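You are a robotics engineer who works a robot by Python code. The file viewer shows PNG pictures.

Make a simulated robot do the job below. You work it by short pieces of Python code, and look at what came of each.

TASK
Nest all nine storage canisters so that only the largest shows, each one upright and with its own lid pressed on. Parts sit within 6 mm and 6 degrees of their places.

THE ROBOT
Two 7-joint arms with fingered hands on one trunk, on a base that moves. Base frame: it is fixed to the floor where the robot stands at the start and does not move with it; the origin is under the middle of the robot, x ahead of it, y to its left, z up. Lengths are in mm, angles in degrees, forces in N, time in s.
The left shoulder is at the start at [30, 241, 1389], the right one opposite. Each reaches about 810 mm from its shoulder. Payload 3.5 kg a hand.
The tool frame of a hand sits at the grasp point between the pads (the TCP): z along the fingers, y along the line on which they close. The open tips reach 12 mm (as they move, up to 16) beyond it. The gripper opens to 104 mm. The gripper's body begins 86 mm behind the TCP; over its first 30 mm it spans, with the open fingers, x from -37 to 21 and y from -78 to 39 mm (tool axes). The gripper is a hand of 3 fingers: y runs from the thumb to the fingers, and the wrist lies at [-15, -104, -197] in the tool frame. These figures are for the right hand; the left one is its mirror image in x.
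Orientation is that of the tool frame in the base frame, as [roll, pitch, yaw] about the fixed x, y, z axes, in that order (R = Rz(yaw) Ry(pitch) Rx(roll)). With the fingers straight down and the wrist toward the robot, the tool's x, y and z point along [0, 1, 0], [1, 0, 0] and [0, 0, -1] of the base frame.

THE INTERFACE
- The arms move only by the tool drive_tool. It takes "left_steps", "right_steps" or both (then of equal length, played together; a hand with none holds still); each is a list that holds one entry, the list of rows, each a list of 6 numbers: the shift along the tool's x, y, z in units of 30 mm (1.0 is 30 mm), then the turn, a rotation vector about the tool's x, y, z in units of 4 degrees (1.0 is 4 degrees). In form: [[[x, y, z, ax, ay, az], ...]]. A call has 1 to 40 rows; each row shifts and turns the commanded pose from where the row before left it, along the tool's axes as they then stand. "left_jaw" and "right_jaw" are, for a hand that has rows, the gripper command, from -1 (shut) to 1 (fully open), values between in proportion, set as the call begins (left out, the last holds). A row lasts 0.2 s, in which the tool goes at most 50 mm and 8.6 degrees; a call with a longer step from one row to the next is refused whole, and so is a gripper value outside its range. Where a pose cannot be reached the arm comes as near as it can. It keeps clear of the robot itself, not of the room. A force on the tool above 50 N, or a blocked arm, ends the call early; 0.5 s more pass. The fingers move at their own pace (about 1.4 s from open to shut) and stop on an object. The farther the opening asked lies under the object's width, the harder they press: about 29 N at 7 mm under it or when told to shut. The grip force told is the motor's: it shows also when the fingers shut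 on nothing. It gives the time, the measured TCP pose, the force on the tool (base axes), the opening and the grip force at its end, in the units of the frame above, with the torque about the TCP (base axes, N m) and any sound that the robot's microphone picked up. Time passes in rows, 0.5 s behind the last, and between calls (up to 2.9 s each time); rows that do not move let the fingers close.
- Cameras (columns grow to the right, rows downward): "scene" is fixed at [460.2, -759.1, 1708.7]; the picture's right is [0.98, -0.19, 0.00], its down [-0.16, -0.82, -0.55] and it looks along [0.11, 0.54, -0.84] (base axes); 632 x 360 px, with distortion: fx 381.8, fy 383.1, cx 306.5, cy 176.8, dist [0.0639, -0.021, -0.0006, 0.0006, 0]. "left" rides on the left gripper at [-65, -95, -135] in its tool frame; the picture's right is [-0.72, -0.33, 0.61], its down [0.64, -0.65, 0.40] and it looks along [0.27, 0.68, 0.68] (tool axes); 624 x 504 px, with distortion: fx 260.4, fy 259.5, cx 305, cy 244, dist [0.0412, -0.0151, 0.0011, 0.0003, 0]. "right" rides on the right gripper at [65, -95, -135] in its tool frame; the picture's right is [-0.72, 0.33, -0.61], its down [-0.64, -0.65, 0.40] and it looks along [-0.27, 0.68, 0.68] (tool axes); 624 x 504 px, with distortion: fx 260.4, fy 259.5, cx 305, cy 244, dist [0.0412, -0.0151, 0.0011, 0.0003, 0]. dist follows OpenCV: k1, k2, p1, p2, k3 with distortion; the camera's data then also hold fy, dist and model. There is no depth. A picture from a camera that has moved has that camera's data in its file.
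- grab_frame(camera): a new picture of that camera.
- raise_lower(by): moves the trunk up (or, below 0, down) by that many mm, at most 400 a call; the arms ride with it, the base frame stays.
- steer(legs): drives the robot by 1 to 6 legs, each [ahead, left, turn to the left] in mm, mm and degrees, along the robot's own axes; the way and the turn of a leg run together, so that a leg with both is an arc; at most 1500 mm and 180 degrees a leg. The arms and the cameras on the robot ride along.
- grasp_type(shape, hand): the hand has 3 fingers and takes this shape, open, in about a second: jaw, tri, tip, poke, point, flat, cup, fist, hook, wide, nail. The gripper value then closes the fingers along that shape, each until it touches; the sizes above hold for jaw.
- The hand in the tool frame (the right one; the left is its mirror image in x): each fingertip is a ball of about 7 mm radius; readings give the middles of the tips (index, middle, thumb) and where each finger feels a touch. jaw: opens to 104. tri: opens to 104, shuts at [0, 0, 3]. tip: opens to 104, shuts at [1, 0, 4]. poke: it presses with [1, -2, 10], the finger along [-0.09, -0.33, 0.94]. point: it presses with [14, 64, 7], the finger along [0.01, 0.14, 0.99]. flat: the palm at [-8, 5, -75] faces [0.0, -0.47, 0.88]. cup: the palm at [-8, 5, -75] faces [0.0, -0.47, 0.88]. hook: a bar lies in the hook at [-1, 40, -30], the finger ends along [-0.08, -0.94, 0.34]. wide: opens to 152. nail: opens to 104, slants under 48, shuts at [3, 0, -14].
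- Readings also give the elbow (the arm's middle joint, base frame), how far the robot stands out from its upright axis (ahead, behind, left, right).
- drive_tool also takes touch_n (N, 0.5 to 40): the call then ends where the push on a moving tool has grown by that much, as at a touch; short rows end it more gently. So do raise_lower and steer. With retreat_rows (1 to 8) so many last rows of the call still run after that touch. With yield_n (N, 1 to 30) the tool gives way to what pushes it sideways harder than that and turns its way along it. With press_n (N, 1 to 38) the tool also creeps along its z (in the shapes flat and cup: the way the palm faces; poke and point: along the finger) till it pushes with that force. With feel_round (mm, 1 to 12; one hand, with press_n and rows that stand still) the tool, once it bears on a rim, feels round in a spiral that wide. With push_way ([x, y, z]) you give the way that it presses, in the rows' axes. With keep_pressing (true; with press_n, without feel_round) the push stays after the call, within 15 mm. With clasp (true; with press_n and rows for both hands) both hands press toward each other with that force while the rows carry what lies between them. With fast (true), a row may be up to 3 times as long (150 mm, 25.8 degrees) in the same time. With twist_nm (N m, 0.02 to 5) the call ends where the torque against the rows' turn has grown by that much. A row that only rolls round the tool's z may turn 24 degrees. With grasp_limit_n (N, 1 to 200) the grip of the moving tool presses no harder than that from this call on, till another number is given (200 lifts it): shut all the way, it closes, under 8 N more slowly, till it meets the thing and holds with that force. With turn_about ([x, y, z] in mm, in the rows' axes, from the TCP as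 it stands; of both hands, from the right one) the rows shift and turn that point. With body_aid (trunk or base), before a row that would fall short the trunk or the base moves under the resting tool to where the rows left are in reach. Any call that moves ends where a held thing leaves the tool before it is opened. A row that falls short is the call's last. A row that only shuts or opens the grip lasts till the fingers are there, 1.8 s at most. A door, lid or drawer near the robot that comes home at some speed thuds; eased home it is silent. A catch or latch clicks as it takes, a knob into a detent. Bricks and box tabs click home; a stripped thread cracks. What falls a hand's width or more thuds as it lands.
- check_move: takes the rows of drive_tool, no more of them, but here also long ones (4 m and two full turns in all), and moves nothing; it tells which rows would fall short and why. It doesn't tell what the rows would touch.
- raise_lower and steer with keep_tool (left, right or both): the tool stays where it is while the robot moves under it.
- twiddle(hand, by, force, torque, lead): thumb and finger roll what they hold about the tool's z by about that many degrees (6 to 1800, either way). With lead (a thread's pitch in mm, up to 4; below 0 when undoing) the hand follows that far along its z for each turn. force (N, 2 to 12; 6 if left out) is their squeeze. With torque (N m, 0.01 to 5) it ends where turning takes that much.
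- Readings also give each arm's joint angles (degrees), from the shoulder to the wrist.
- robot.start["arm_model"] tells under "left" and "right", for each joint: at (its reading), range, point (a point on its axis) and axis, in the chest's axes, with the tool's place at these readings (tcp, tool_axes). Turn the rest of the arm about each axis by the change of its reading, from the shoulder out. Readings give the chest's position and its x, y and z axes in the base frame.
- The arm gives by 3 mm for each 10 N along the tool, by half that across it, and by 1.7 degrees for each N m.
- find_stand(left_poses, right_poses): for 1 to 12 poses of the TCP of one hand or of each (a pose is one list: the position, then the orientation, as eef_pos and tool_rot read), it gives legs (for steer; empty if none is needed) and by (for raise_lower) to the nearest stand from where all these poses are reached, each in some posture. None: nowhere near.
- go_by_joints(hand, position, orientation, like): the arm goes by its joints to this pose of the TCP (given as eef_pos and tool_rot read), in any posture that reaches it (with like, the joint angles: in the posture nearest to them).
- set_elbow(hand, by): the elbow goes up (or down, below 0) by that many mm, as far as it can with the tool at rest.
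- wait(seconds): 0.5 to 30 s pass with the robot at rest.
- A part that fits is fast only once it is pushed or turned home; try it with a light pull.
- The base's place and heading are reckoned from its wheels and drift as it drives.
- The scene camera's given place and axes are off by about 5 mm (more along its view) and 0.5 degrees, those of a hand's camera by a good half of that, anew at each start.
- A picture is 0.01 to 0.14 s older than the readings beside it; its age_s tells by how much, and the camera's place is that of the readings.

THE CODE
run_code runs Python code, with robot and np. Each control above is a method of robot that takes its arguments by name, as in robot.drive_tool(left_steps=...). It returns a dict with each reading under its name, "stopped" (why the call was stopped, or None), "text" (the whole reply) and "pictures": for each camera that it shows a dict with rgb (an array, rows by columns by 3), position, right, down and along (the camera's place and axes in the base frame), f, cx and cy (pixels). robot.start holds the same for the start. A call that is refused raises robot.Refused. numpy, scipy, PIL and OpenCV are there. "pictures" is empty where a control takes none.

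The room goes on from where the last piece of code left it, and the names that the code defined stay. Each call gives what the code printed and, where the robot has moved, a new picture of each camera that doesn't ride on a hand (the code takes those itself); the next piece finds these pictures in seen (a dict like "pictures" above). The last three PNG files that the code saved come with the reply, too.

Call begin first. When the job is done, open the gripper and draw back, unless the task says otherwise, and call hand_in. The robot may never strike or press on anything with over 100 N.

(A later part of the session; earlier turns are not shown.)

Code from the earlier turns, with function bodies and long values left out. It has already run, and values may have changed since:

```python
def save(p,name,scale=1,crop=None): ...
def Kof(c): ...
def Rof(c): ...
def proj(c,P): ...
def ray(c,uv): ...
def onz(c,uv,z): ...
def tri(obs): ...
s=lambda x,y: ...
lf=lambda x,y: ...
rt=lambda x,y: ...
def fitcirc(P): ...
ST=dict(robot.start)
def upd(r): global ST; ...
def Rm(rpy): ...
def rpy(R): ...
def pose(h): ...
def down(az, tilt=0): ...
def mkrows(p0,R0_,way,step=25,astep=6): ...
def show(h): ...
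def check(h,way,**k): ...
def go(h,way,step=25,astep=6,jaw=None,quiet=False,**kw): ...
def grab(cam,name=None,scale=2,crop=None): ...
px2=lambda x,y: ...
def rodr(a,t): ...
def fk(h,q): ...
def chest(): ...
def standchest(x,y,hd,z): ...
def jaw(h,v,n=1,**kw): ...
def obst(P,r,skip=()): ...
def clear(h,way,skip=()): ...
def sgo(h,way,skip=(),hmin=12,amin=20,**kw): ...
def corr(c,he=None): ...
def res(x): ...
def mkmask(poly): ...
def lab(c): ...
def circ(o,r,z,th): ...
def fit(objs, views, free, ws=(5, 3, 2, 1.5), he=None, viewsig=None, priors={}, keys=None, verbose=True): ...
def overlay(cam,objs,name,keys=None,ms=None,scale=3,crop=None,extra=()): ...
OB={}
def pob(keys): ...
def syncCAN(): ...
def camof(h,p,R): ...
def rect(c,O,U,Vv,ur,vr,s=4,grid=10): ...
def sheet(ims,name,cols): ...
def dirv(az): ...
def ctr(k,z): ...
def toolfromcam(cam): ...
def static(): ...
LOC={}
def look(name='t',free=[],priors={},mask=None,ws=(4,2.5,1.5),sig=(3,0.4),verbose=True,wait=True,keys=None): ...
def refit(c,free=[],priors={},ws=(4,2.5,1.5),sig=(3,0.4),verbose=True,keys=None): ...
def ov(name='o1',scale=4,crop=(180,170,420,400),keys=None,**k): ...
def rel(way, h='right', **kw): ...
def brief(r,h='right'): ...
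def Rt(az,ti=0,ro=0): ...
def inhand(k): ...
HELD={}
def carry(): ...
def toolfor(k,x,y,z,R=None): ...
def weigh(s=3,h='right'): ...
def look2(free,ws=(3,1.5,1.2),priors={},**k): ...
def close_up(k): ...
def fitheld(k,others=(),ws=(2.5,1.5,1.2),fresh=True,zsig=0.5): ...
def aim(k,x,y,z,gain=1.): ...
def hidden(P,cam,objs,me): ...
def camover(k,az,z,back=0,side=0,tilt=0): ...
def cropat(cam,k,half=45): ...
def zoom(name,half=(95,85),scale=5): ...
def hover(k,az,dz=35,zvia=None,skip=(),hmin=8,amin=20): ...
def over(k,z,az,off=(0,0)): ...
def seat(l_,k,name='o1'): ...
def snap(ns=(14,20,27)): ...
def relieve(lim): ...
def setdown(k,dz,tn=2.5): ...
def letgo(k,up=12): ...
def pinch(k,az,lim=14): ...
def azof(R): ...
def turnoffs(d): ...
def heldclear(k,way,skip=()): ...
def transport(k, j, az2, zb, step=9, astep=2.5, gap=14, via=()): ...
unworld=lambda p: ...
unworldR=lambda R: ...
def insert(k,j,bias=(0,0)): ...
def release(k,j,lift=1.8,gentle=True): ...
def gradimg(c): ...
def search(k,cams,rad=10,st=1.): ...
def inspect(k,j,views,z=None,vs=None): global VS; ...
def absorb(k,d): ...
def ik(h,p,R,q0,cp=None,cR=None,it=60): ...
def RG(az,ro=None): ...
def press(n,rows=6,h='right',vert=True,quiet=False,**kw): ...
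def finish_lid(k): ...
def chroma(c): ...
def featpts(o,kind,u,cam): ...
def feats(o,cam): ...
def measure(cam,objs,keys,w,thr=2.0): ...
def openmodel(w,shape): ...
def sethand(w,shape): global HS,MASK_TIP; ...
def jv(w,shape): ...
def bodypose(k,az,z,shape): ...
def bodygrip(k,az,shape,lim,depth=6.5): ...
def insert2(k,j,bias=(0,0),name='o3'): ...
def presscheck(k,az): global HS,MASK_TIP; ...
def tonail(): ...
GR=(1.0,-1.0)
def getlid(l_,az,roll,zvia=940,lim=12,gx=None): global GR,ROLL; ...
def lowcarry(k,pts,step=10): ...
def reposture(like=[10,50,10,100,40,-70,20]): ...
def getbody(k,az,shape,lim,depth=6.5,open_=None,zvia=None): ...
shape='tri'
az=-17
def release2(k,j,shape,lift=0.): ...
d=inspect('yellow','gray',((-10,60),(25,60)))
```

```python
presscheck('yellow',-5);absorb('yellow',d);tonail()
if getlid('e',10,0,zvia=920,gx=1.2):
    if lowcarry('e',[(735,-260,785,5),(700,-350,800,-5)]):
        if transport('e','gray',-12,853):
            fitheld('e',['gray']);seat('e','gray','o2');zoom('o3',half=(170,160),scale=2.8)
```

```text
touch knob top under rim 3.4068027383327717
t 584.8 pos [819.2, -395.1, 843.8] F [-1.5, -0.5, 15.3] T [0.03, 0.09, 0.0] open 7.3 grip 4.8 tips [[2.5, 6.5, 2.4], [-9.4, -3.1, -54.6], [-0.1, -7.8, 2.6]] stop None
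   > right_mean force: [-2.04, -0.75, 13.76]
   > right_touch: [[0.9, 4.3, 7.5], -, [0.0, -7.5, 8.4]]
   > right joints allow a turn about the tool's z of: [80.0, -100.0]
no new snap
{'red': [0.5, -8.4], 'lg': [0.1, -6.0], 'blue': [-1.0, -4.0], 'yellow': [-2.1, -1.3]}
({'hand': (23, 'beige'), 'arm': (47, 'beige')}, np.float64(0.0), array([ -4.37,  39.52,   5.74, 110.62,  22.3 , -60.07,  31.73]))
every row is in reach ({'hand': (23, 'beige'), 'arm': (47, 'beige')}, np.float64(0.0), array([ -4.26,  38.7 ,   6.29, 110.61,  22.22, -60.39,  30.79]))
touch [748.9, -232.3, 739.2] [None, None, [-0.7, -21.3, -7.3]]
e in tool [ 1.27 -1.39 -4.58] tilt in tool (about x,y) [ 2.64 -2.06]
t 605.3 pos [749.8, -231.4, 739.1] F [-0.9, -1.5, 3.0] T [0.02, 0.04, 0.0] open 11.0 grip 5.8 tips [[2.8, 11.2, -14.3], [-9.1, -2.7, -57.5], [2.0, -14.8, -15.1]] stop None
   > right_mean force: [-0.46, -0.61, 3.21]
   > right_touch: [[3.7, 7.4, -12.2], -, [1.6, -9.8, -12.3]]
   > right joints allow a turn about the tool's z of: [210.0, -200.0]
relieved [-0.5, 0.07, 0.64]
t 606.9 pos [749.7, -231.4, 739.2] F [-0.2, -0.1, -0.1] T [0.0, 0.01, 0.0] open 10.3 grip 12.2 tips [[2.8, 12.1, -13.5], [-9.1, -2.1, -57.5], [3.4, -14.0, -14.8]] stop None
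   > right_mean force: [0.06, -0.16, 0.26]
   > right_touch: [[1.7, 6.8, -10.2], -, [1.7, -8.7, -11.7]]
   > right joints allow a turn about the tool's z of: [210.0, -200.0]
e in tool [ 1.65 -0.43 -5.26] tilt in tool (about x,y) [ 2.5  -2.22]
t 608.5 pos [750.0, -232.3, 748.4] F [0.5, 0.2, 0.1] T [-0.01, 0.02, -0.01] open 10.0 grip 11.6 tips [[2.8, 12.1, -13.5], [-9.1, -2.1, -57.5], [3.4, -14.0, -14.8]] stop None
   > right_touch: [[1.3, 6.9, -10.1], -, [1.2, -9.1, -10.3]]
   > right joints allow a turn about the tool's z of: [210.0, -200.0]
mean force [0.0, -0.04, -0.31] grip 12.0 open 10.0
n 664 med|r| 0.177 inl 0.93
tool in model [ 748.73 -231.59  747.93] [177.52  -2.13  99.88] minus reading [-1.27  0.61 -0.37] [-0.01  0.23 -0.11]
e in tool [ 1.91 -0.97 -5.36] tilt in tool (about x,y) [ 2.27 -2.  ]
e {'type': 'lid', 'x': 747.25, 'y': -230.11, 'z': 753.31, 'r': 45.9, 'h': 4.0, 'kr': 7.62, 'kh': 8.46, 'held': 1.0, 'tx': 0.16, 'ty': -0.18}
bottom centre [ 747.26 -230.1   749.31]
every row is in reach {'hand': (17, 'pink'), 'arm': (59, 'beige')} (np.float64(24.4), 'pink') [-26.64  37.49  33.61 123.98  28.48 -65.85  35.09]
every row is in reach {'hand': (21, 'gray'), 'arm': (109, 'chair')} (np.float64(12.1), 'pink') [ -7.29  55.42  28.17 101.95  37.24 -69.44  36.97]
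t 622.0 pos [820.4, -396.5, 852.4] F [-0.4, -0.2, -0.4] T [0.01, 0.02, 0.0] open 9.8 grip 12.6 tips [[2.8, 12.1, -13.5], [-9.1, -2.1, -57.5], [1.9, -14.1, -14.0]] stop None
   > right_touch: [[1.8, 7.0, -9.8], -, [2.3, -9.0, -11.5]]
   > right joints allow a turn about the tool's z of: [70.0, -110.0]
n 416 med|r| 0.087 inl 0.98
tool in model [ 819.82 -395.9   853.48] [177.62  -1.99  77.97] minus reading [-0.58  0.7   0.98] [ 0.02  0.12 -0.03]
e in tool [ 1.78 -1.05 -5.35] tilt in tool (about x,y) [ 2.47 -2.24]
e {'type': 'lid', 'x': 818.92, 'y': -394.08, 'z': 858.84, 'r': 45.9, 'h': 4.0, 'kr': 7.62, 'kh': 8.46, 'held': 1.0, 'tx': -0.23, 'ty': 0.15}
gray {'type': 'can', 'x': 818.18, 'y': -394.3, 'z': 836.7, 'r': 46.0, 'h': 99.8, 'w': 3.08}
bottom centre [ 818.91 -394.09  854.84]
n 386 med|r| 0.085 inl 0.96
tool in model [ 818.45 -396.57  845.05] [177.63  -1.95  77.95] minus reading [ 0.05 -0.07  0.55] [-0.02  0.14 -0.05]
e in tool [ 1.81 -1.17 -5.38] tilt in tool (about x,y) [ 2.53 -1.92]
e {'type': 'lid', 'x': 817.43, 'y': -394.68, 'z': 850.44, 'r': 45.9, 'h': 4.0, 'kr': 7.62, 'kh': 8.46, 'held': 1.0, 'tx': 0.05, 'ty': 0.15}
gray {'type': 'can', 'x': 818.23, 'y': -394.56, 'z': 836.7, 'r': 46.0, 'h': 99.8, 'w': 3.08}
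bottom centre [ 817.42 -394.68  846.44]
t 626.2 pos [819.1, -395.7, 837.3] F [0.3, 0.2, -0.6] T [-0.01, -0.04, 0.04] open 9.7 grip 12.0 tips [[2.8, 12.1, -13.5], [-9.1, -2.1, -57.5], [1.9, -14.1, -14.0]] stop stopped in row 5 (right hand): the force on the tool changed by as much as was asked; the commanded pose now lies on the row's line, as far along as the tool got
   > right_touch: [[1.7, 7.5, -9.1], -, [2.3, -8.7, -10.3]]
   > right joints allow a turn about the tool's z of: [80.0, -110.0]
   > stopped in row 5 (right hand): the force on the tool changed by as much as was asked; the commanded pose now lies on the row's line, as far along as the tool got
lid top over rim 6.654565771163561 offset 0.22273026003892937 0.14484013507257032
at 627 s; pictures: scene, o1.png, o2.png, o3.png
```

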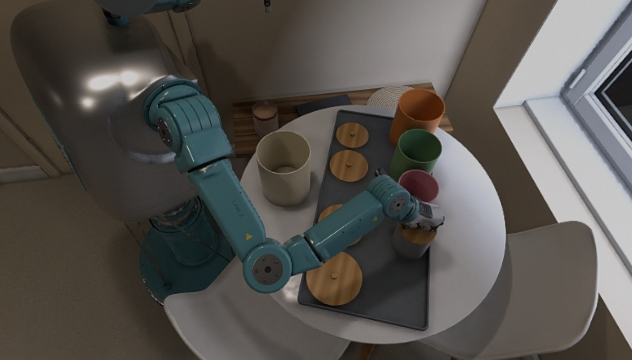

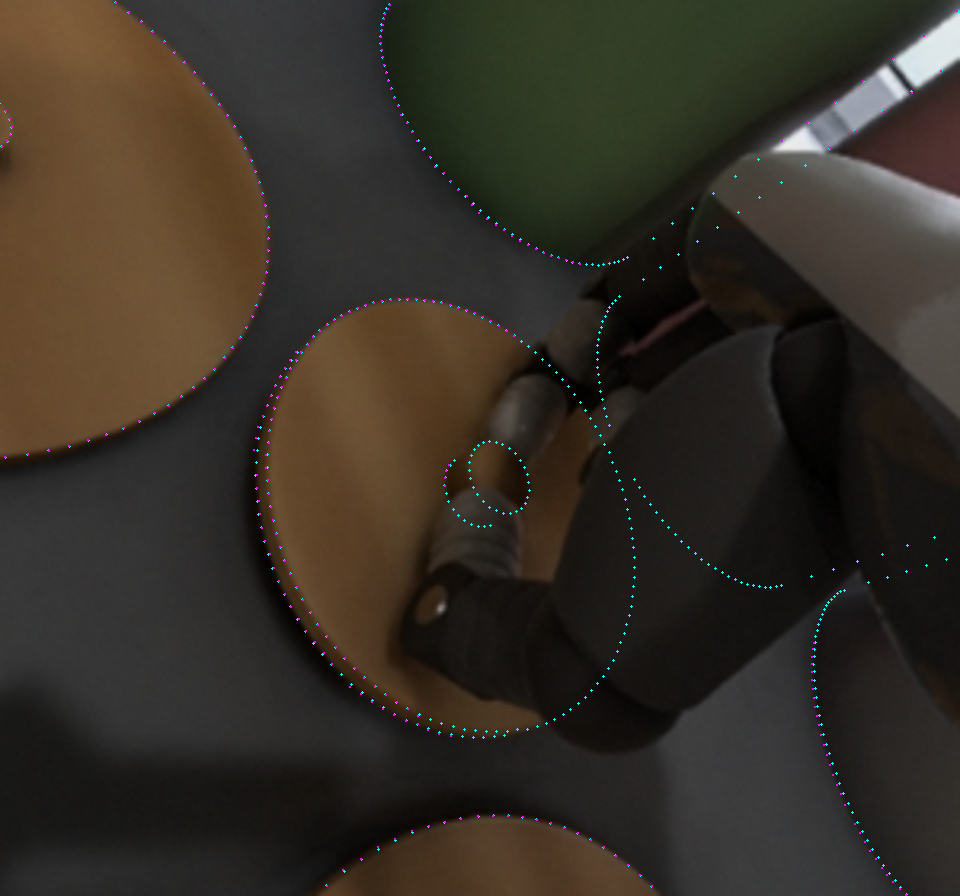

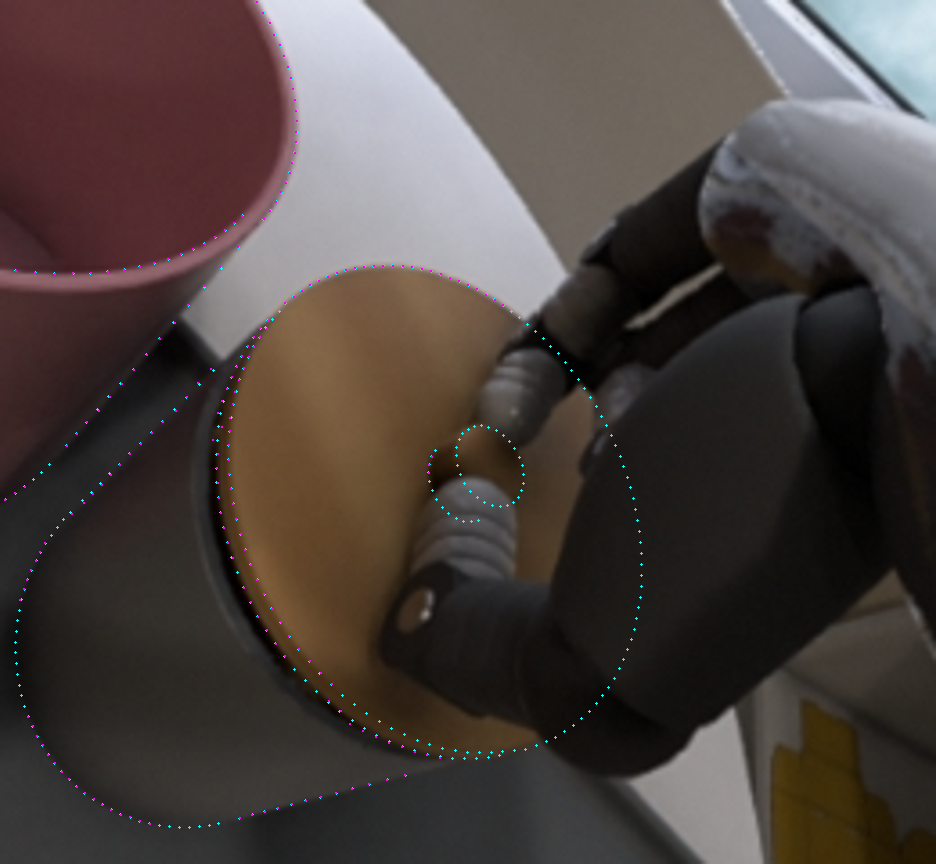

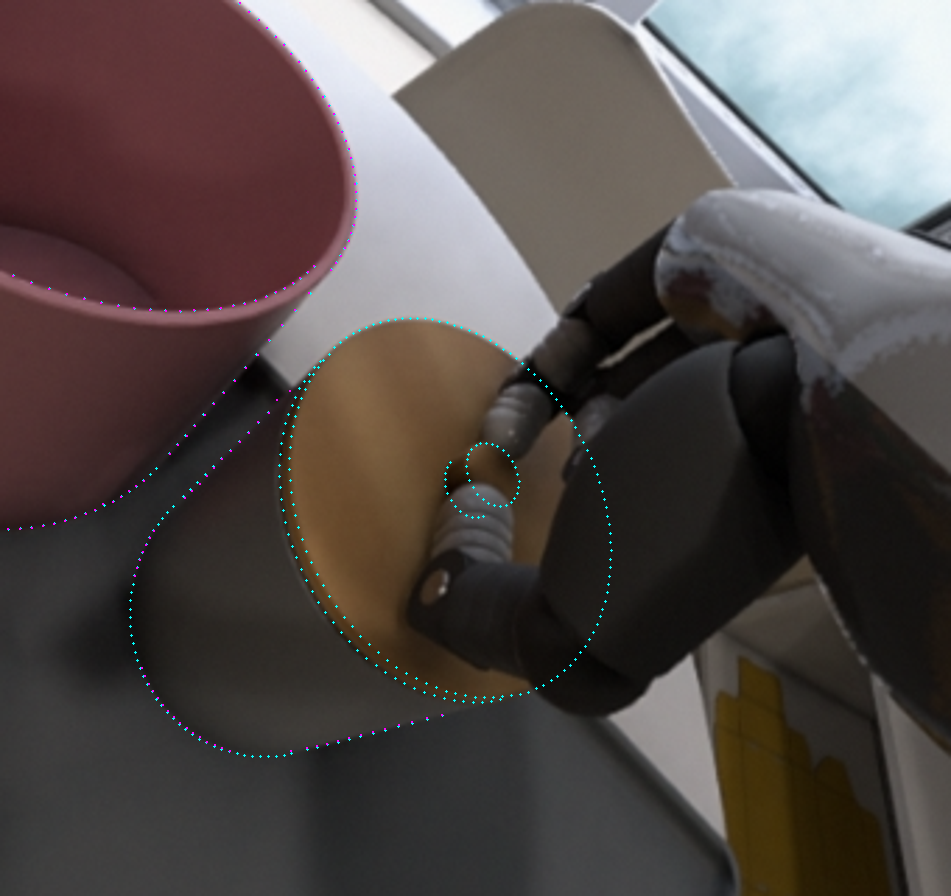

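```python
def settle(l_,k):
    press(3,rows=6,quiet=True);look(verbose=False);carry();h_=OB[l_]['z']-OB[k]['z'];print('at 3 N: lid top over rim',round(h_,2),'offset',np.round([OB[l_]['x']-OB[k]['x'],OB[l_]['y']-OB[k]['y']],2),ST['right_contact_force']);return h_
h_=settle('e','gray');zoom('o1',half=(170,160),scale=2.8)
if h_<5.3:finish_lid('gray');zoom('o2',half=(170,160),scale=2.8)
```

```text
at 3 N: lid top over rim 4.92 offset [0.37 0.21] [-1.1, 0.1, 2.2]
t 630.3 pos [820.5, -396.7, 834.5] F [-4.5, -2.1, 14.6] T [0.03, 0.05, 0.02] open 10.7 grip 12.5 tips [[3.2, 11.6, -14.2], [-9.1, -2.1, -57.5], [1.8, -13.3, -16.6]] stop None
   > right_mean force: [-3.28, -1.13, 11.27]
   > right_touch: [[2.5, 6.3, -9.5], -, [2.8, -10.2, -9.8]]
   > right joints allow a turn about the tool's z of: [80.0, -110.0]
   > heard: snap
snapped True
n 308 med|r| 0.166 inl 0.93
tool in model [ 820.58 -396.2   851.99] [177.37  -2.45  78.28] minus reading [ 0.18 -0.1   1.29] [ 0.34 -0.1   0.28]
lid top over old rim 4.716765272826024
gray {'type': 'closed', 'x': 819.52, 'y': -394.28, 'z': 840.8, 'r': 46.0, 'h': 104.0, 'kr': 7.7, 'kh': 8.5, 'tx': 0.0, 'ty': 0.0, 'extra': 9.0}
at 636 s; pictures: scene, o1.png, o2.png
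```

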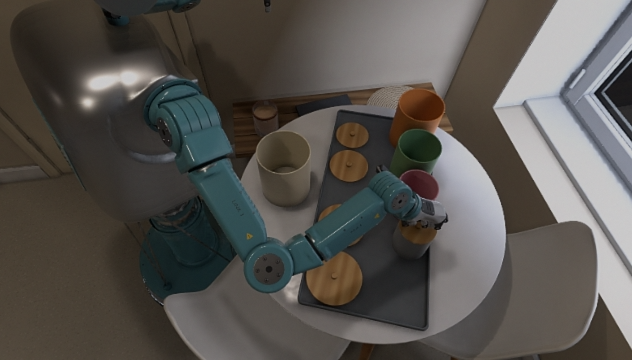

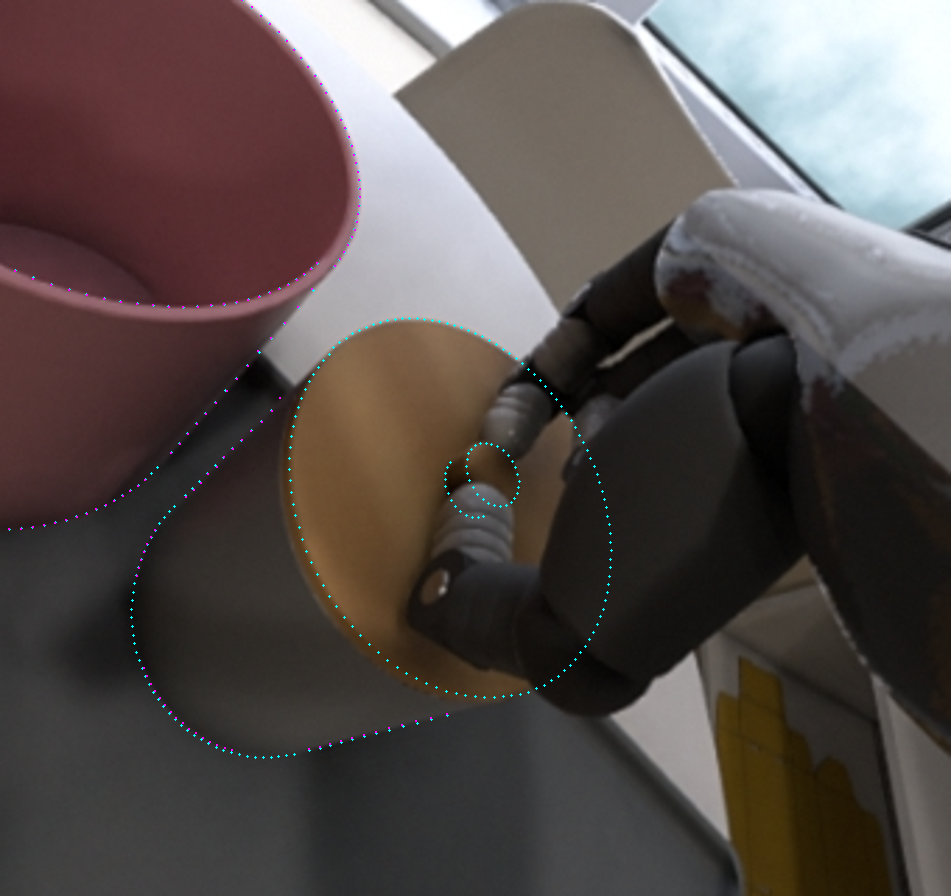

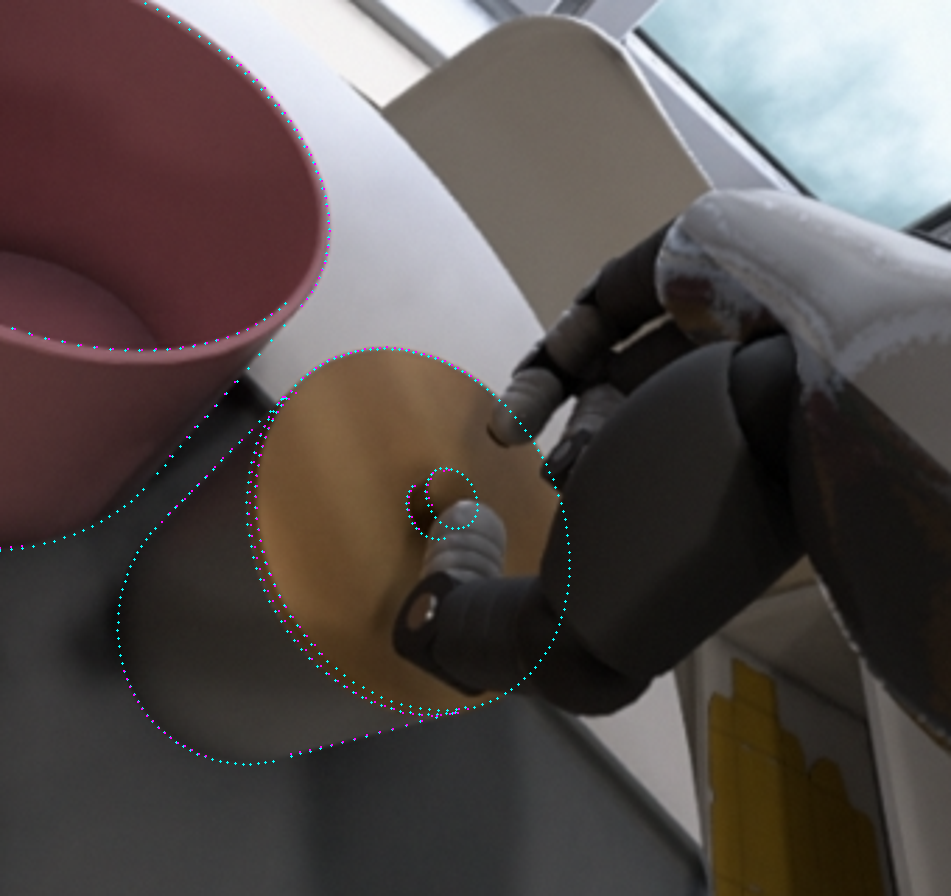

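```python
rel([(LOC['p']+[0,0,45],None)],step=12,quiet=True)
shape='tri';az=-15
if getbody('gray',az,shape,22,depth=6):
    if transport('gray','pink',az,869,step=7):
        fitheld('gray',['pink']);insert2('gray','pink',(0.3,2.0))
```

```text
({'hand': (50, 'pink'), 'arm': (130, 'gray')}, np.float64(0.0), array([ -3.77,  56.07,  21.88,  99.53,  34.31, -71.35,  41.19])) 101.2
t 645.6 pos [820.1, -393.3, 838.0] F [0.0, 0.1, 0.6] T [0.01, -0.02, -0.01] open 81.6 grip 21.7 tips [[8.8, 48.5, 3.6], [-8.7, 48.9, 3.4], [0.2, -50.3, 2.3]] stop None
   > right_mean force: [-0.48, -0.24, 0.01]
   > right_touch: [[8.9, 45.8, 1.6], [-8.2, 45.0, 4.5], [0.6, -45.2, -0.5]]
   > right joints allow a turn about the tool's z of: [70.0, -110.0]
gray in tool [ 0.04  0.86 -3.08] tilt in tool (about x,y) [-0.07 -0.03]
t 647.3 pos [819.7, -393.9, 844.3] F [0.3, -0.7, -2.9] T [0.01, 0.0, -0.01] open 81.6 grip 21.7 tips [[8.8, 48.5, 3.6], [-8.7, 48.9, 3.4], [0.2, -50.3, 2.3]] stop None
   > right_touch: [[9.2, 45.2, 1.5], [-7.9, 44.6, 4.5], [0.6, -44.9, -0.3]]
   > right joints allow a turn about the tool's z of: [70.0, -110.0]
mean force [0.15, -0.08, -3.27] grip 21.4 open 82.0
n 366 med|r| 0.112 inl 0.97
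tool in model [ 819.77 -394.78  845.42] [-179.88    0.02   75.3 ] minus reading [ 0.17 -0.98  1.22] [ 0.11  0.09 -0.2 ]
gray in tool [ 0.01  0.68 -3.09] tilt in tool (about x,y) [0.16 0.91]
gray {'type': 'closed', 'x': 820.44, 'y': -394.94, 'z': 848.5, 'r': 46.0, 'h': 104.0, 'kr': 7.7, 'kh': 8.5, 'tx': 0.92, 'ty': 0.04, 'extra': 9.0, 'held': 1.0}
bottom centre [ 820.37 -393.26  744.52]
every row is in reach {'hand': (50, 'pink'), 'arm': (156, 'gray')} (np.float64(11.9), 'pink') [ 42.59  67.73 -15.29 101.88  42.13 -92.51  53.86]
t 659.8 pos [852.5, -287.9, 968.9] F [0.3, 0.1, -2.7] T [0.02, 0.02, -0.01] open 82.0 grip 21.9 tips [[8.8, 48.5, 3.6], [-8.7, 48.9, 3.4], [0.8, -50.3, 3.2]] stop None
   > right_touch: [[9.1, 45.8, 2.6], [-8.5, 45.0, 4.2], [0.5, -44.1, -0.1]]
   > right joints allow a turn about the tool's z of: [120.0, -120.0]
n 526 med|r| 0.123 inl 0.97
tool in model [ 854.   -289.3   969.76] [179.62   0.87  75.16] minus reading [ 1.5  -1.4   0.96] [-0.01  0.23  0.05]
gray in tool [-0.06  0.68 -2.97] tilt in tool (about x,y) [0.12 1.49]
gray {'type': 'closed', 'x': 854.63, 'y': -289.49, 'z': 972.74, 'r': 46.0, 'h': 104.0, 'kr': 7.7, 'kh': 8.5, 'tx': 0.53, 'ty': -0.4, 'extra': 9.0, 'held': 1.0}
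pink {'type': 'can', 'x': 855.6, 'y': -290.37, 'z': 854.9, 'r': 52.5, 'h': 117.8, 'w': 3.08}
bottom centre [ 855.37 -288.53  868.74]
n 522 med|r| 0.132 inl 0.96
tool in model [ 854.57 -290.24  962.31] [179.59   1.42  75.15] minus reading [ 1.07 -0.04  1.81] [-0.07  0.21  0.15]
gray in tool [-0.07  0.7  -2.91] tilt in tool (about x,y) [0.12 1.64]
gray {'type': 'closed', 'x': 855.22, 'y': -290.41, 'z': 965.22, 'r': 46.0, 'h': 104.0, 'kr': 7.7, 'kh': 8.5, 'tx': 0.13, 'ty': -0.34, 'extra': 9.0, 'held': 1.0}
pink {'type': 'can', 'x': 855.52, 'y': -290.39, 'z': 854.9, 'r': 52.5, 'h': 117.8, 'w': 3.08}
bottom centre [ 855.85 -290.17  861.22]
gray in tool [-0.    0.55 -3.08] tilt in tool (about x,y) [-0.18  1.89]
offset -0.17133653078985844 -0.38428540084737506
t 670.1 pos [856.4, -288.8, 868.1] F [-0.4, -0.4, -2.1] T [-0.01, -0.06, -0.01] open 82.0 grip 21.4 tips [[8.8, 48.5, 3.6], [-8.7, 48.9, 3.4], [0.5, -49.8, 2.7]] stop stopped in row 7 (right hand): the force on the tool changed by as much as was asked; the commanded pose now lies on the row's line, as far along as the tool got
   > right_touch: [[9.3, 46.1, 2.3], [-6.6, 46.1, 5.0], [1.2, -45.9, -0.1]]
   > right joints allow a turn about the tool's z of: [110.0, -120.0]
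   > stopped in row 7 (right hand): the force on the tool changed by as much as was asked; the commanded pose now lies on the row's line, as far along as the tool got
lid top over rim 16.433237216023713 offset 0.4962500515019883 2.1594485901638905
at 671 s; pictures: scene, o1.png, o3.png
```

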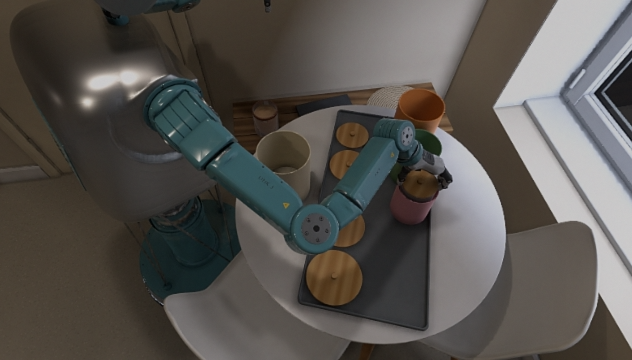

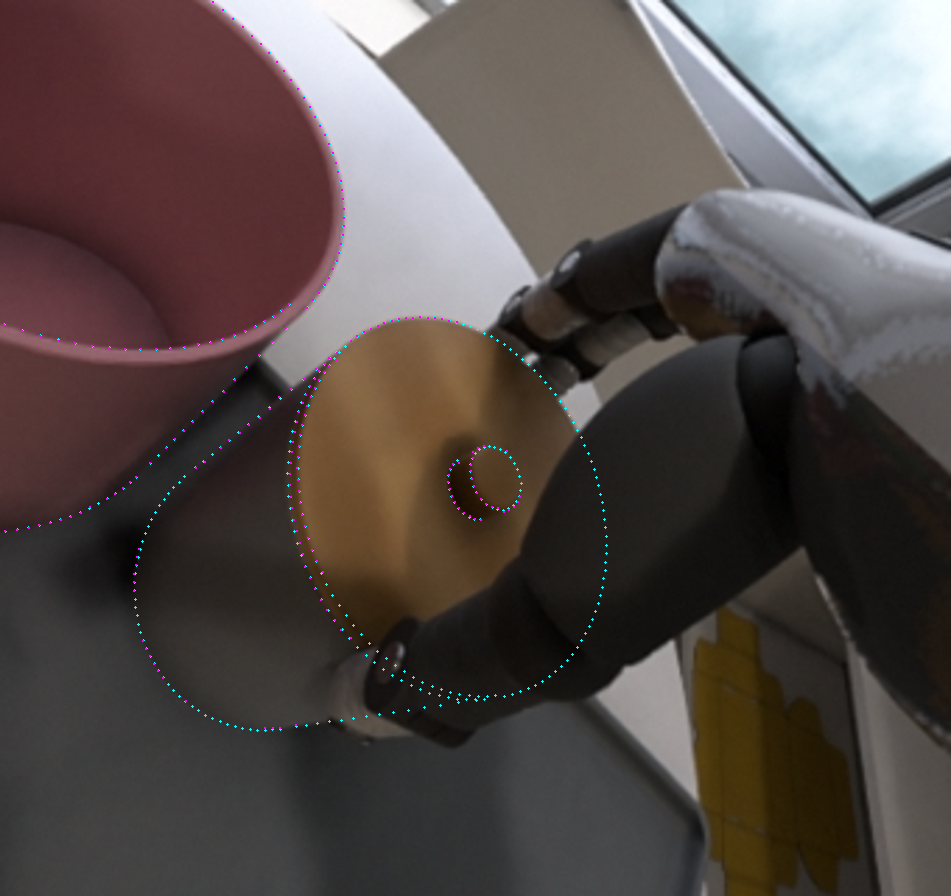

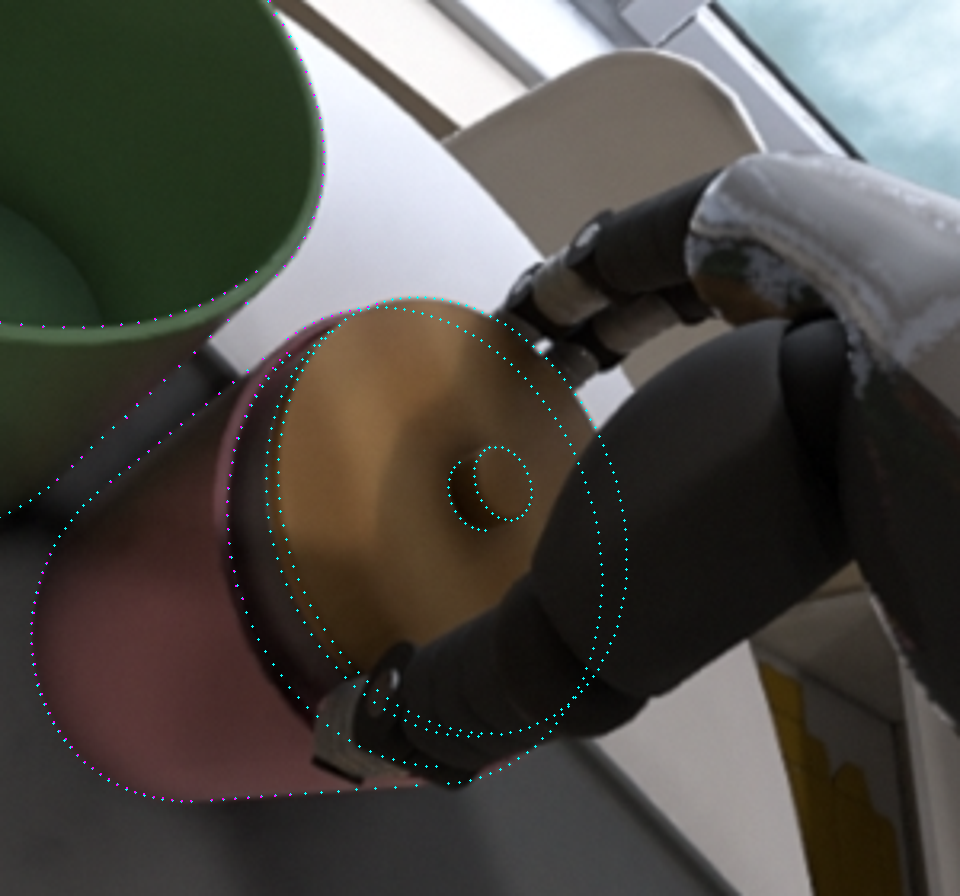

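```python
release2('gray','pink',shape)
d=inspect('gray','pink',((0,70),(30,70)))
presscheck('gray',0);absorb('gray',d);tonail()
for a_ in(10,25,40,55):
    ROLL=0;w=over('d',738,a_,GR);print(a_,clear('right',[(np.r_[pose('right')[0][:2],940],None),(np.r_[w[0][:2],940],w[1]),w],skip=('table',)))
```

```text
t 675.7 pos [854.8, -288.3, 867.1] F [0.4, 0.2, -0.5] T [-0.01, 0.04, 0.0] open 96.6 grip 0.3 tips [[9.0, 57.2, 3.3], [-8.5, 59.4, 4.4], [0.7, -60.4, 2.4]] stop None
   > right_mean force: [-0.02, 0.02, -0.24]
   > right joints allow a turn about the tool's z of: [110.0, -120.0]
outer moved [1. 0.]
n 1314 med|r| 0.132 inl 0.98
offset [1.75 2.72] lid top under rim 11.317968484751873
pink {'type': 'can', 'x': 856.59, 'y': -290.22, 'z': 854.9, 'r': 52.5, 'h': 117.8, 'w': 3.08}
touch knob top under rim 2.71796848475185
t 696.4 pos [860.0, -286.3, 859.4] F [-1.3, 0.1, 16.2] T [0.0, 0.15, -0.02] open 8.1 grip 4.7 tips [[1.3, 11.1, 4.8], [-8.5, -2.3, -52.5], [-0.2, -10.7, 1.8]] stop None
   > right_mean force: [-1.63, -0.04, 13.02]
   > right_touch: [[1.3, 5.9, 7.3], -, [0.0, -9.2, 5.9]]
   > right joints allow a turn about the tool's z of: [120.0, -100.0]
no new snap
{'red': [2.2, -5.6], 'lg': [1.8, -3.3], 'blue': [0.7, -1.2], 'yellow': [-0.4, 1.4], 'gray': [1.8, 2.7]}
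10 ({'hand': (45, 'pink'), 'arm': (-27, 'beige')}, np.float64(0.0), array([ 38.68,  31.48, -44.83,  93.23,   8.91, -71.74,  62.5 ]))
25 ({'hand': (45, 'pink'), 'arm': (-21, 'beige')}, np.float64(0.0), array([ 36.57,  33.97, -40.9 ,  93.22,  17.72, -62.14,  44.59]))
40 ({'hand': (45, 'pink'), 'arm': (-8, 'beige')}, np.float64(0.0), array([ 36.09,  35.45, -37.64,  90.64,  30.91, -55.05,  22.93]))
55 ({'hand': (45, 'pink'), 'arm': (7, 'beige')}, np.float64(0.0), array([ 37.51,  35.77, -35.51,  85.62,  47.14, -52.38,  -1.9 ]))
at 701 s; pictures: scene, o1.png, o2.png
```

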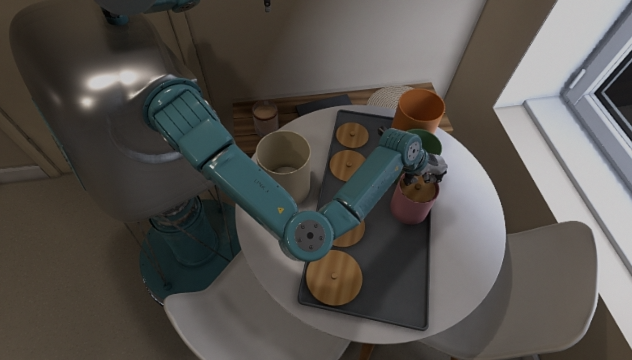

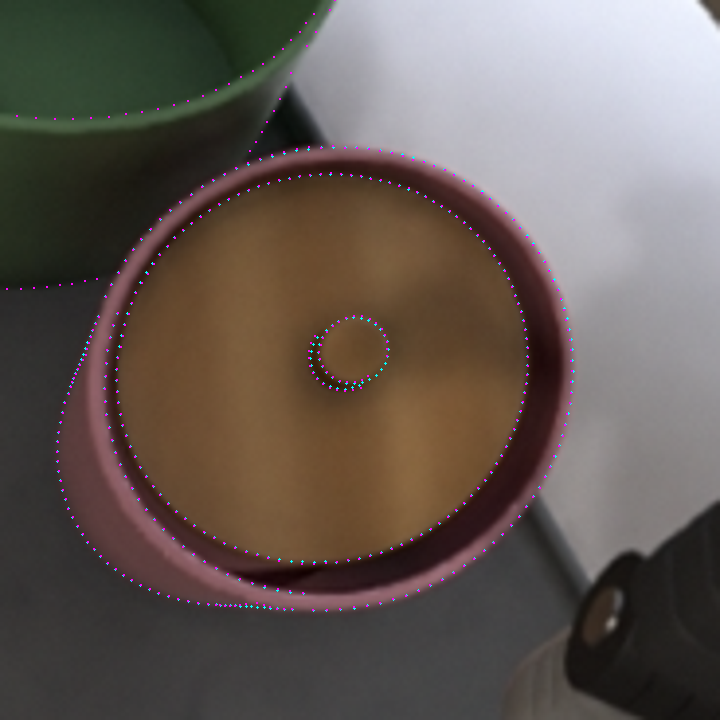

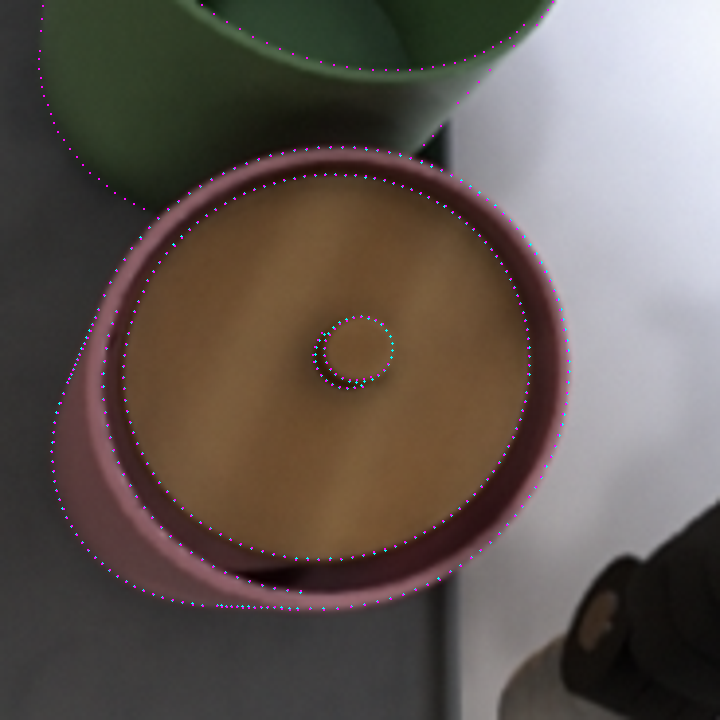

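```python
def armclear():
    cp,cR=chest();pts=fk('right',ST['right_joint angles'])[2]@cR.T+cp
    return min(min(obst(pts[3]+(pts[5]-pts[3])*t,58),obst(pts[3]+(pts[1]-pts[3])*t,58)) for t in np.linspace(0,1,7))
def getlid(l_,az,roll,zvia=940,lim=12,gx=None,elbow=0):
    global ROLL,GR
    ROLL=roll;GR=(gx if gx is not None else 1.2+roll*0.05,-1.0)
    w=over(l_,738,az,GR)
    r=sgo('right',[(np.r_[pose('right')[0][:2],zvia],None),(np.r_[w[0][:2],zvia],w[1])],hmin=8,jaw=-0.58,quiet=True)
    if r is None:return False
    if elbow:upd(robot.set_elbow(hand='right',by=elbow));show('right')
    look(verbose=False)
    for z in(850,775):
        t=check('right',[over(l_,736,az,GR)]);cl=clear('right',[over(l_,738,az,GR)],skip=('table',));print(t.split('\n')[0],cl,armclear())
        if 'fall short' in t or cl[0]['hand'][0]<7 or cl[0]['arm'][0]<15:return False
        r=rel([over(l_,z,az,GR)],step=5 if z<800 else 12,touch_n=4 if z<800 else 6,quiet=True)
        if r['stopped']:brief(r);return False
    print(armclear());look(free=[([l_],f) for f in'xy'],verbose=False);pinch(l_,az,lim)
    r=rel([(LOC['p']+[0,0,10],None)],step=2.5);OB[l_]['h']=4.;weigh(3)
    fitheld(l_);zoom('o1',half=(170,160),scale=2.8);return True
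getlid('d',45,0,elbow=60,gx=1.2)
```

```text
right t 706.1 pos [768.5, -5.4, 939.4] rot [178.0, -1.9, 134.9] F [0.0, 0.8, 0.4] T [0.0, 0.01, 0.02] open 21.7 grip 0.1 elbow [605.0, -347.8, 1058.4] q [65.8, 50.7, -50.3, 106.6, 55.5, -72.0, 30.2] chest [208.8, -40.0, 1160.5] stop None
every row is in reach ({'hand': (65, 'beige'), 'arm': (25, 'beige')}, np.float64(0.0), array([ 47.85,  43.84, -57.42,  89.3 ,  39.56, -45.71,  28.48])) (np.float64(144.72227061428373), 'beige')
every row is in reach ({'hand': (65, 'beige'), 'arm': (26, 'beige')}, np.float64(0.0), array([ 48.55,  44.19, -58.32,  89.73,  39.55, -45.7 ,  29.31])) (np.float64(92.80177447815038), 'beige')
(np.float64(44.24936257658972), 'beige')
touch [766.8, -2.6, 738.9] [None, None, [-1.2, -21.3, -7.0]]
d in tool [ 0.99 -0.54 -4.81] tilt in tool (about x,y) [ 2.03 -2.29]
t 721.7 pos [767.3, -1.3, 737.7] F [-0.7, -0.6, 4.4] T [-0.04, -0.03, -0.04] open 11.1 grip 6.4 tips [[3.2, 12.4, -13.5], [-8.9, -2.1, -58.8], [2.9, -13.1, -16.2]] stop None
   > right_mean force: [-0.67, -0.73, 3.14]
   > right_touch: [[2.4, 6.7, -11.8], -, [2.2, -8.7, -10.2]]
   > right joints allow a turn about the tool's z of: [140.0, -80.0]
relieved [0.04, 0.08, 0.93]
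t 723.3 pos [767.3, -1.2, 738.1] F [-0.6, 0.5, 0.5] T [-0.01, 0.0, 0.0] open 9.8 grip 11.9 tips [[3.9, 12.0, -13.9], [-8.4, -2.7, -57.7], [3.3, -14.3, -15.6]] stop None
   > right_mean force: [-0.12, 0.08, 0.67]
   > right_touch: [[1.8, 7.6, -9.6], -, [2.0, -9.0, -10.8]]
   > right joints allow a turn about the tool's z of: [140.0, -80.0]
d in tool [ 1.59 -0.34 -5.19] tilt in tool (about x,y) [ 2.1  -2.33]
t 724.9 pos [766.1, -2.7, 747.6] F [-0.1, 0.6, 0.3] T [-0.02, -0.02, 0.01] open 9.8 grip 12.0 tips [[3.9, 12.0, -13.9], [-8.6, -1.3, -58.6], [3.3, -14.3, -15.6]] stop None
   > right_touch: [[2.4, 7.1, -10.2], -, [1.8, -9.1, -11.0]]
   > right joints allow a turn about the tool's z of: [140.0, -90.0]
mean force [-0.04, -0.07, -0.35] grip 12.3 open 9.8
n 243 med|r| 0.162 inl 0.97
tool in model [768.13  -2.57 746.39] [178.13  -2.11 135.16] minus reading [ 2.03  0.03 -1.01] [-0.51 -0.04 -0.23]
d in tool [ 1.86 -1.4  -5.57] tilt in tool (about x,y) [ 1.34 -2.94]
d {'type': 'lid', 'x': 765.85, 'y': -2.52, 'z': 751.98, 'r': 52.4, 'h': 4.0, 'kr': 7.62, 'kh': 8.46, 'held': 1.0, 'tx': -0.21, 'ty': -0.96}
bottom centre [765.91  -2.53 747.98]
at 728 s; pictures: scene, o1.png
```

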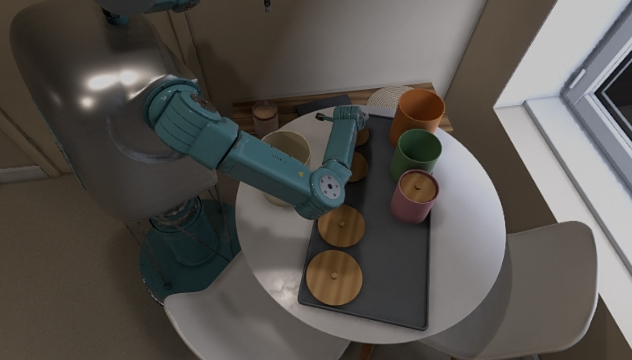

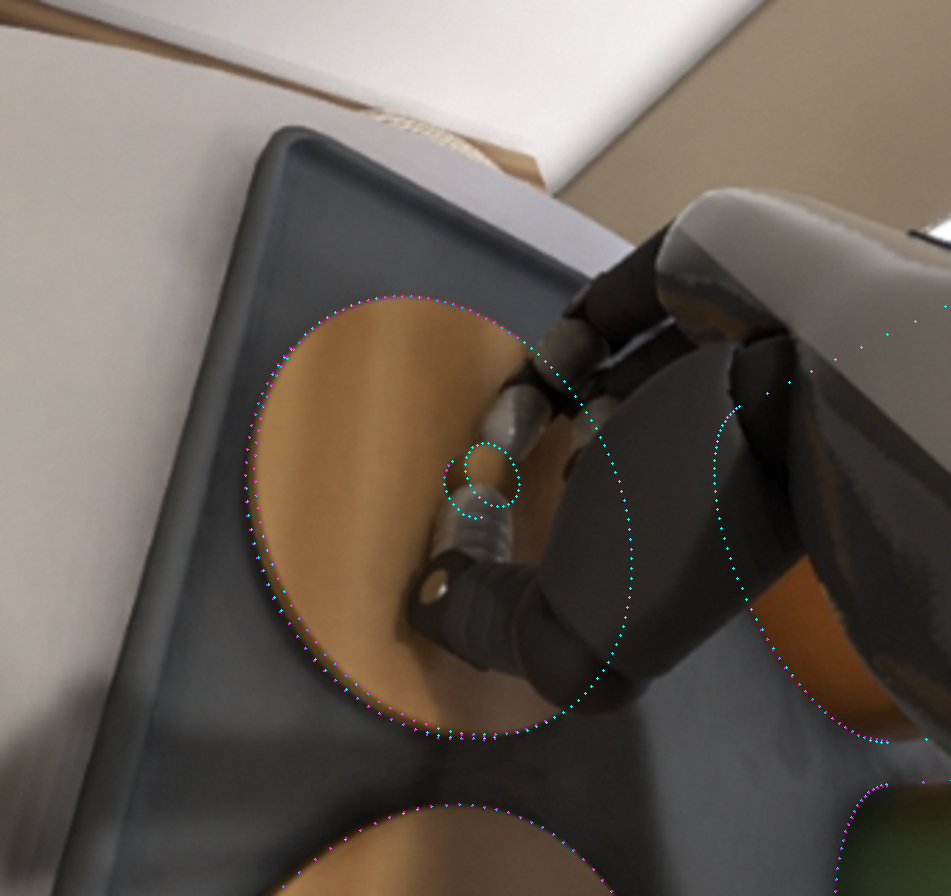

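```python
def putlid(l_,k,az,low,zb):
    if low and not lowcarry(l_,low):return False
    if not transport(l_,k,az,zb):return False
    fitheld(l_,[k]);seat(l_,k,'o1');h_=settle(l_,k)
    if h_>=5.4:zoom('o2',half=(190,180),scale=2.5);print('NOT SEATED');return False
    ok=finish_lid(k);zoom('o2',half=(190,180),scale=2.5);return ok
putlid('d','pink',-8,[(768,-10,800,45),(745,-200,830,15)],872)
```

```text
every row is in reach {'hand': (34, 'green'), 'arm': (46, 'beige')} (np.float64(37.1), 'green') [ 30.69  82.26 -45.39 120.83  34.84 -51.29  69.6 ]
every row is in reach {'hand': (21, 'pink'), 'arm': (109, 'beige')} (np.float64(3.7), 'green') [ 37.83  79.14 -37.23  99.44  46.37 -59.51  64.25]
NOT MOVED
at 735 s; pictures: scene
```

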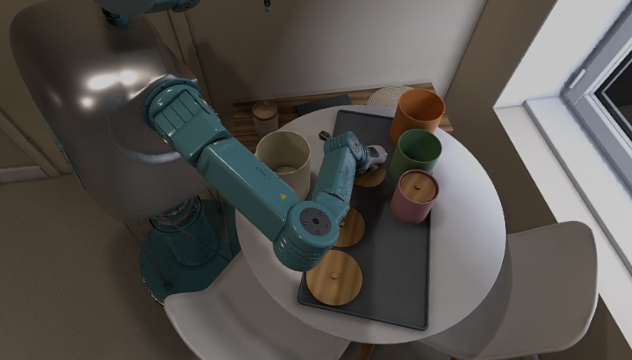

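```python
putlid('d','pink',-8,None,886)
```

```text
every row is in reach {'hand': (21, 'pink'), 'arm': (106, 'beige')} (np.float64(10.5), 'green') [ 37.63  79.09 -36.97  99.44  46.35 -59.56  64.19]
t 741.0 pos [858.6, -290.8, 869.5] F [-0.8, -0.3, 0.2] T [0.0, 0.01, -0.02] open 9.1 grip 12.3 tips [[2.5, 10.9, -12.5], [-8.6, -1.3, -58.6], [4.5, -15.2, -14.8]] stop None
   > right_touch: [[1.6, 6.5, -10.4], -, [2.8, -9.4, -11.4]]
   > right joints allow a turn about the tool's z of: [120.0, -110.0]
n 402 med|r| 0.119 inl 0.9
tool in model [ 858.98 -291.    871.13] [178.38  -3.07  82.32] minus reading [ 0.58 -0.4   1.63] [-0.    0.18  0.13]
d in tool [ 2.4  -1.3  -5.33] tilt in tool (about x,y) [ 1.86 -2.09]
d {'type': 'lid', 'x': 857.83, 'y': -288.71, 'z': 876.55, 'r': 52.4, 'h': 4.0, 'kr': 7.62, 'kh': 8.46, 'held': 1.0, 'tx': 1.0, 'ty': 0.11}
pink {'type': 'can', 'x': 856.98, 'y': -290.29, 'z': 854.9, 'r': 52.5, 'h': 117.8, 'w': 3.08}
bottom centre [ 857.83 -288.64  872.55]
n 350 med|r| 0.09 inl 0.95
tool in model [ 857.7  -292.72  863.65] [177.92  -2.21  82.18] minus reading [ 0.2  -0.02  0.25] [0.03 0.12 0.09]
d in tool [ 1.99 -0.58 -5.21] tilt in tool (about x,y) [ 2.74 -1.88]
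d {'type': 'lid', 'x': 857.19, 'y': -290.85, 'z': 868.91, 'r': 52.4, 'h': 4.0, 'kr': 7.62, 'kh': 8.46, 'held': 1.0, 'tx': 0.42, 'ty': 0.61}
pink {'type': 'can', 'x': 856.77, 'y': -290.34, 'z': 854.9, 'r': 52.5, 'h': 117.8, 'w': 3.08}
bottom centre [ 857.14 -290.82  864.91]
t 745.6 pos [857.0, -292.8, 853.3] F [0.0, 0.5, 0.4] T [0.0, 0.0, -0.01] open 9.3 grip 12.1 tips [[2.5, 10.9, -12.5], [-8.6, -1.3, -58.6], [3.3, -13.9, -14.8]] stop stopped in row 8 (right hand): the force on the tool changed by as much as was asked; the commanded pose now lies on the row's line, as far along as the tool got
   > right_touch: [[2.4, 7.1, -9.8], -, [2.1, -8.4, -10.8]]
   > right joints allow a turn about the tool's z of: [130.0, -110.0]
   > stopped in row 8 (right hand): the force on the tool changed by as much as was asked; the commanded pose now lies on the row's line, as far along as the tool got
lid top over rim 4.311473935385834 offset 0.610854677382008 0.5389146871431763
at 3 N: lid top over rim 4.23 offset [0.59 0.59] [-0.2, -0.6, 2.2]
t 749.6 pos [858.0, -291.1, 853.4] F [-3.0, -1.0, 12.6] T [0.02, 0.05, -0.03] open 10.4 grip 12.0 tips [[3.5, 12.2, -13.2], [-8.6, -1.3, -58.6], [2.0, -14.5, -14.5]] stop None
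   > right_mean force: [-2.02, -0.39, 11.25]
   > right_touch: [[2.1, 7.2, -9.4], -, [0.7, -10.5, -9.4]]
   > right joints allow a turn about the tool's z of: [120.0, -30.0]
t 751.2 pos [857.9, -291.1, 852.9] F [-3.7, 0.2, 19.5] T [0.0, 0.14, -0.02] open 11.2 grip 12.1 tips [[3.5, 12.2, -13.2], [-8.6, -1.3, -58.6], [2.0, -13.4, -16.2]] stop None
   > right_mean force: [-3.73, 0.27, 18.16]
   > right_touch: [[2.3, 7.1, -10.3], -, [0.8, -12.2, -8.5]]
   > right joints allow a turn about the tool's z of: [120.0, -30.0]
   > heard: snap
snapped True
n 400 med|r| 0.13 inl 0.94
tool in model [ 858.77 -292.55  869.31] [177.36  -1.79  82.45] minus reading [ 0.57 -0.15  1.11] [0.1  0.05 0.25]
lid top over old rim 3.556977824233968
pink {'type': 'closed', 'x': 857.81, 'y': -291.03, 'z': 859.0, 'r': 52.5, 'h': 122.0, 'kr': 7.7, 'kh': 8.5, 'tx': 0.0, 'ty': 0.0, 'extra': 9.0}
at 758 s; pictures: scene, o1.png, o2.png
```

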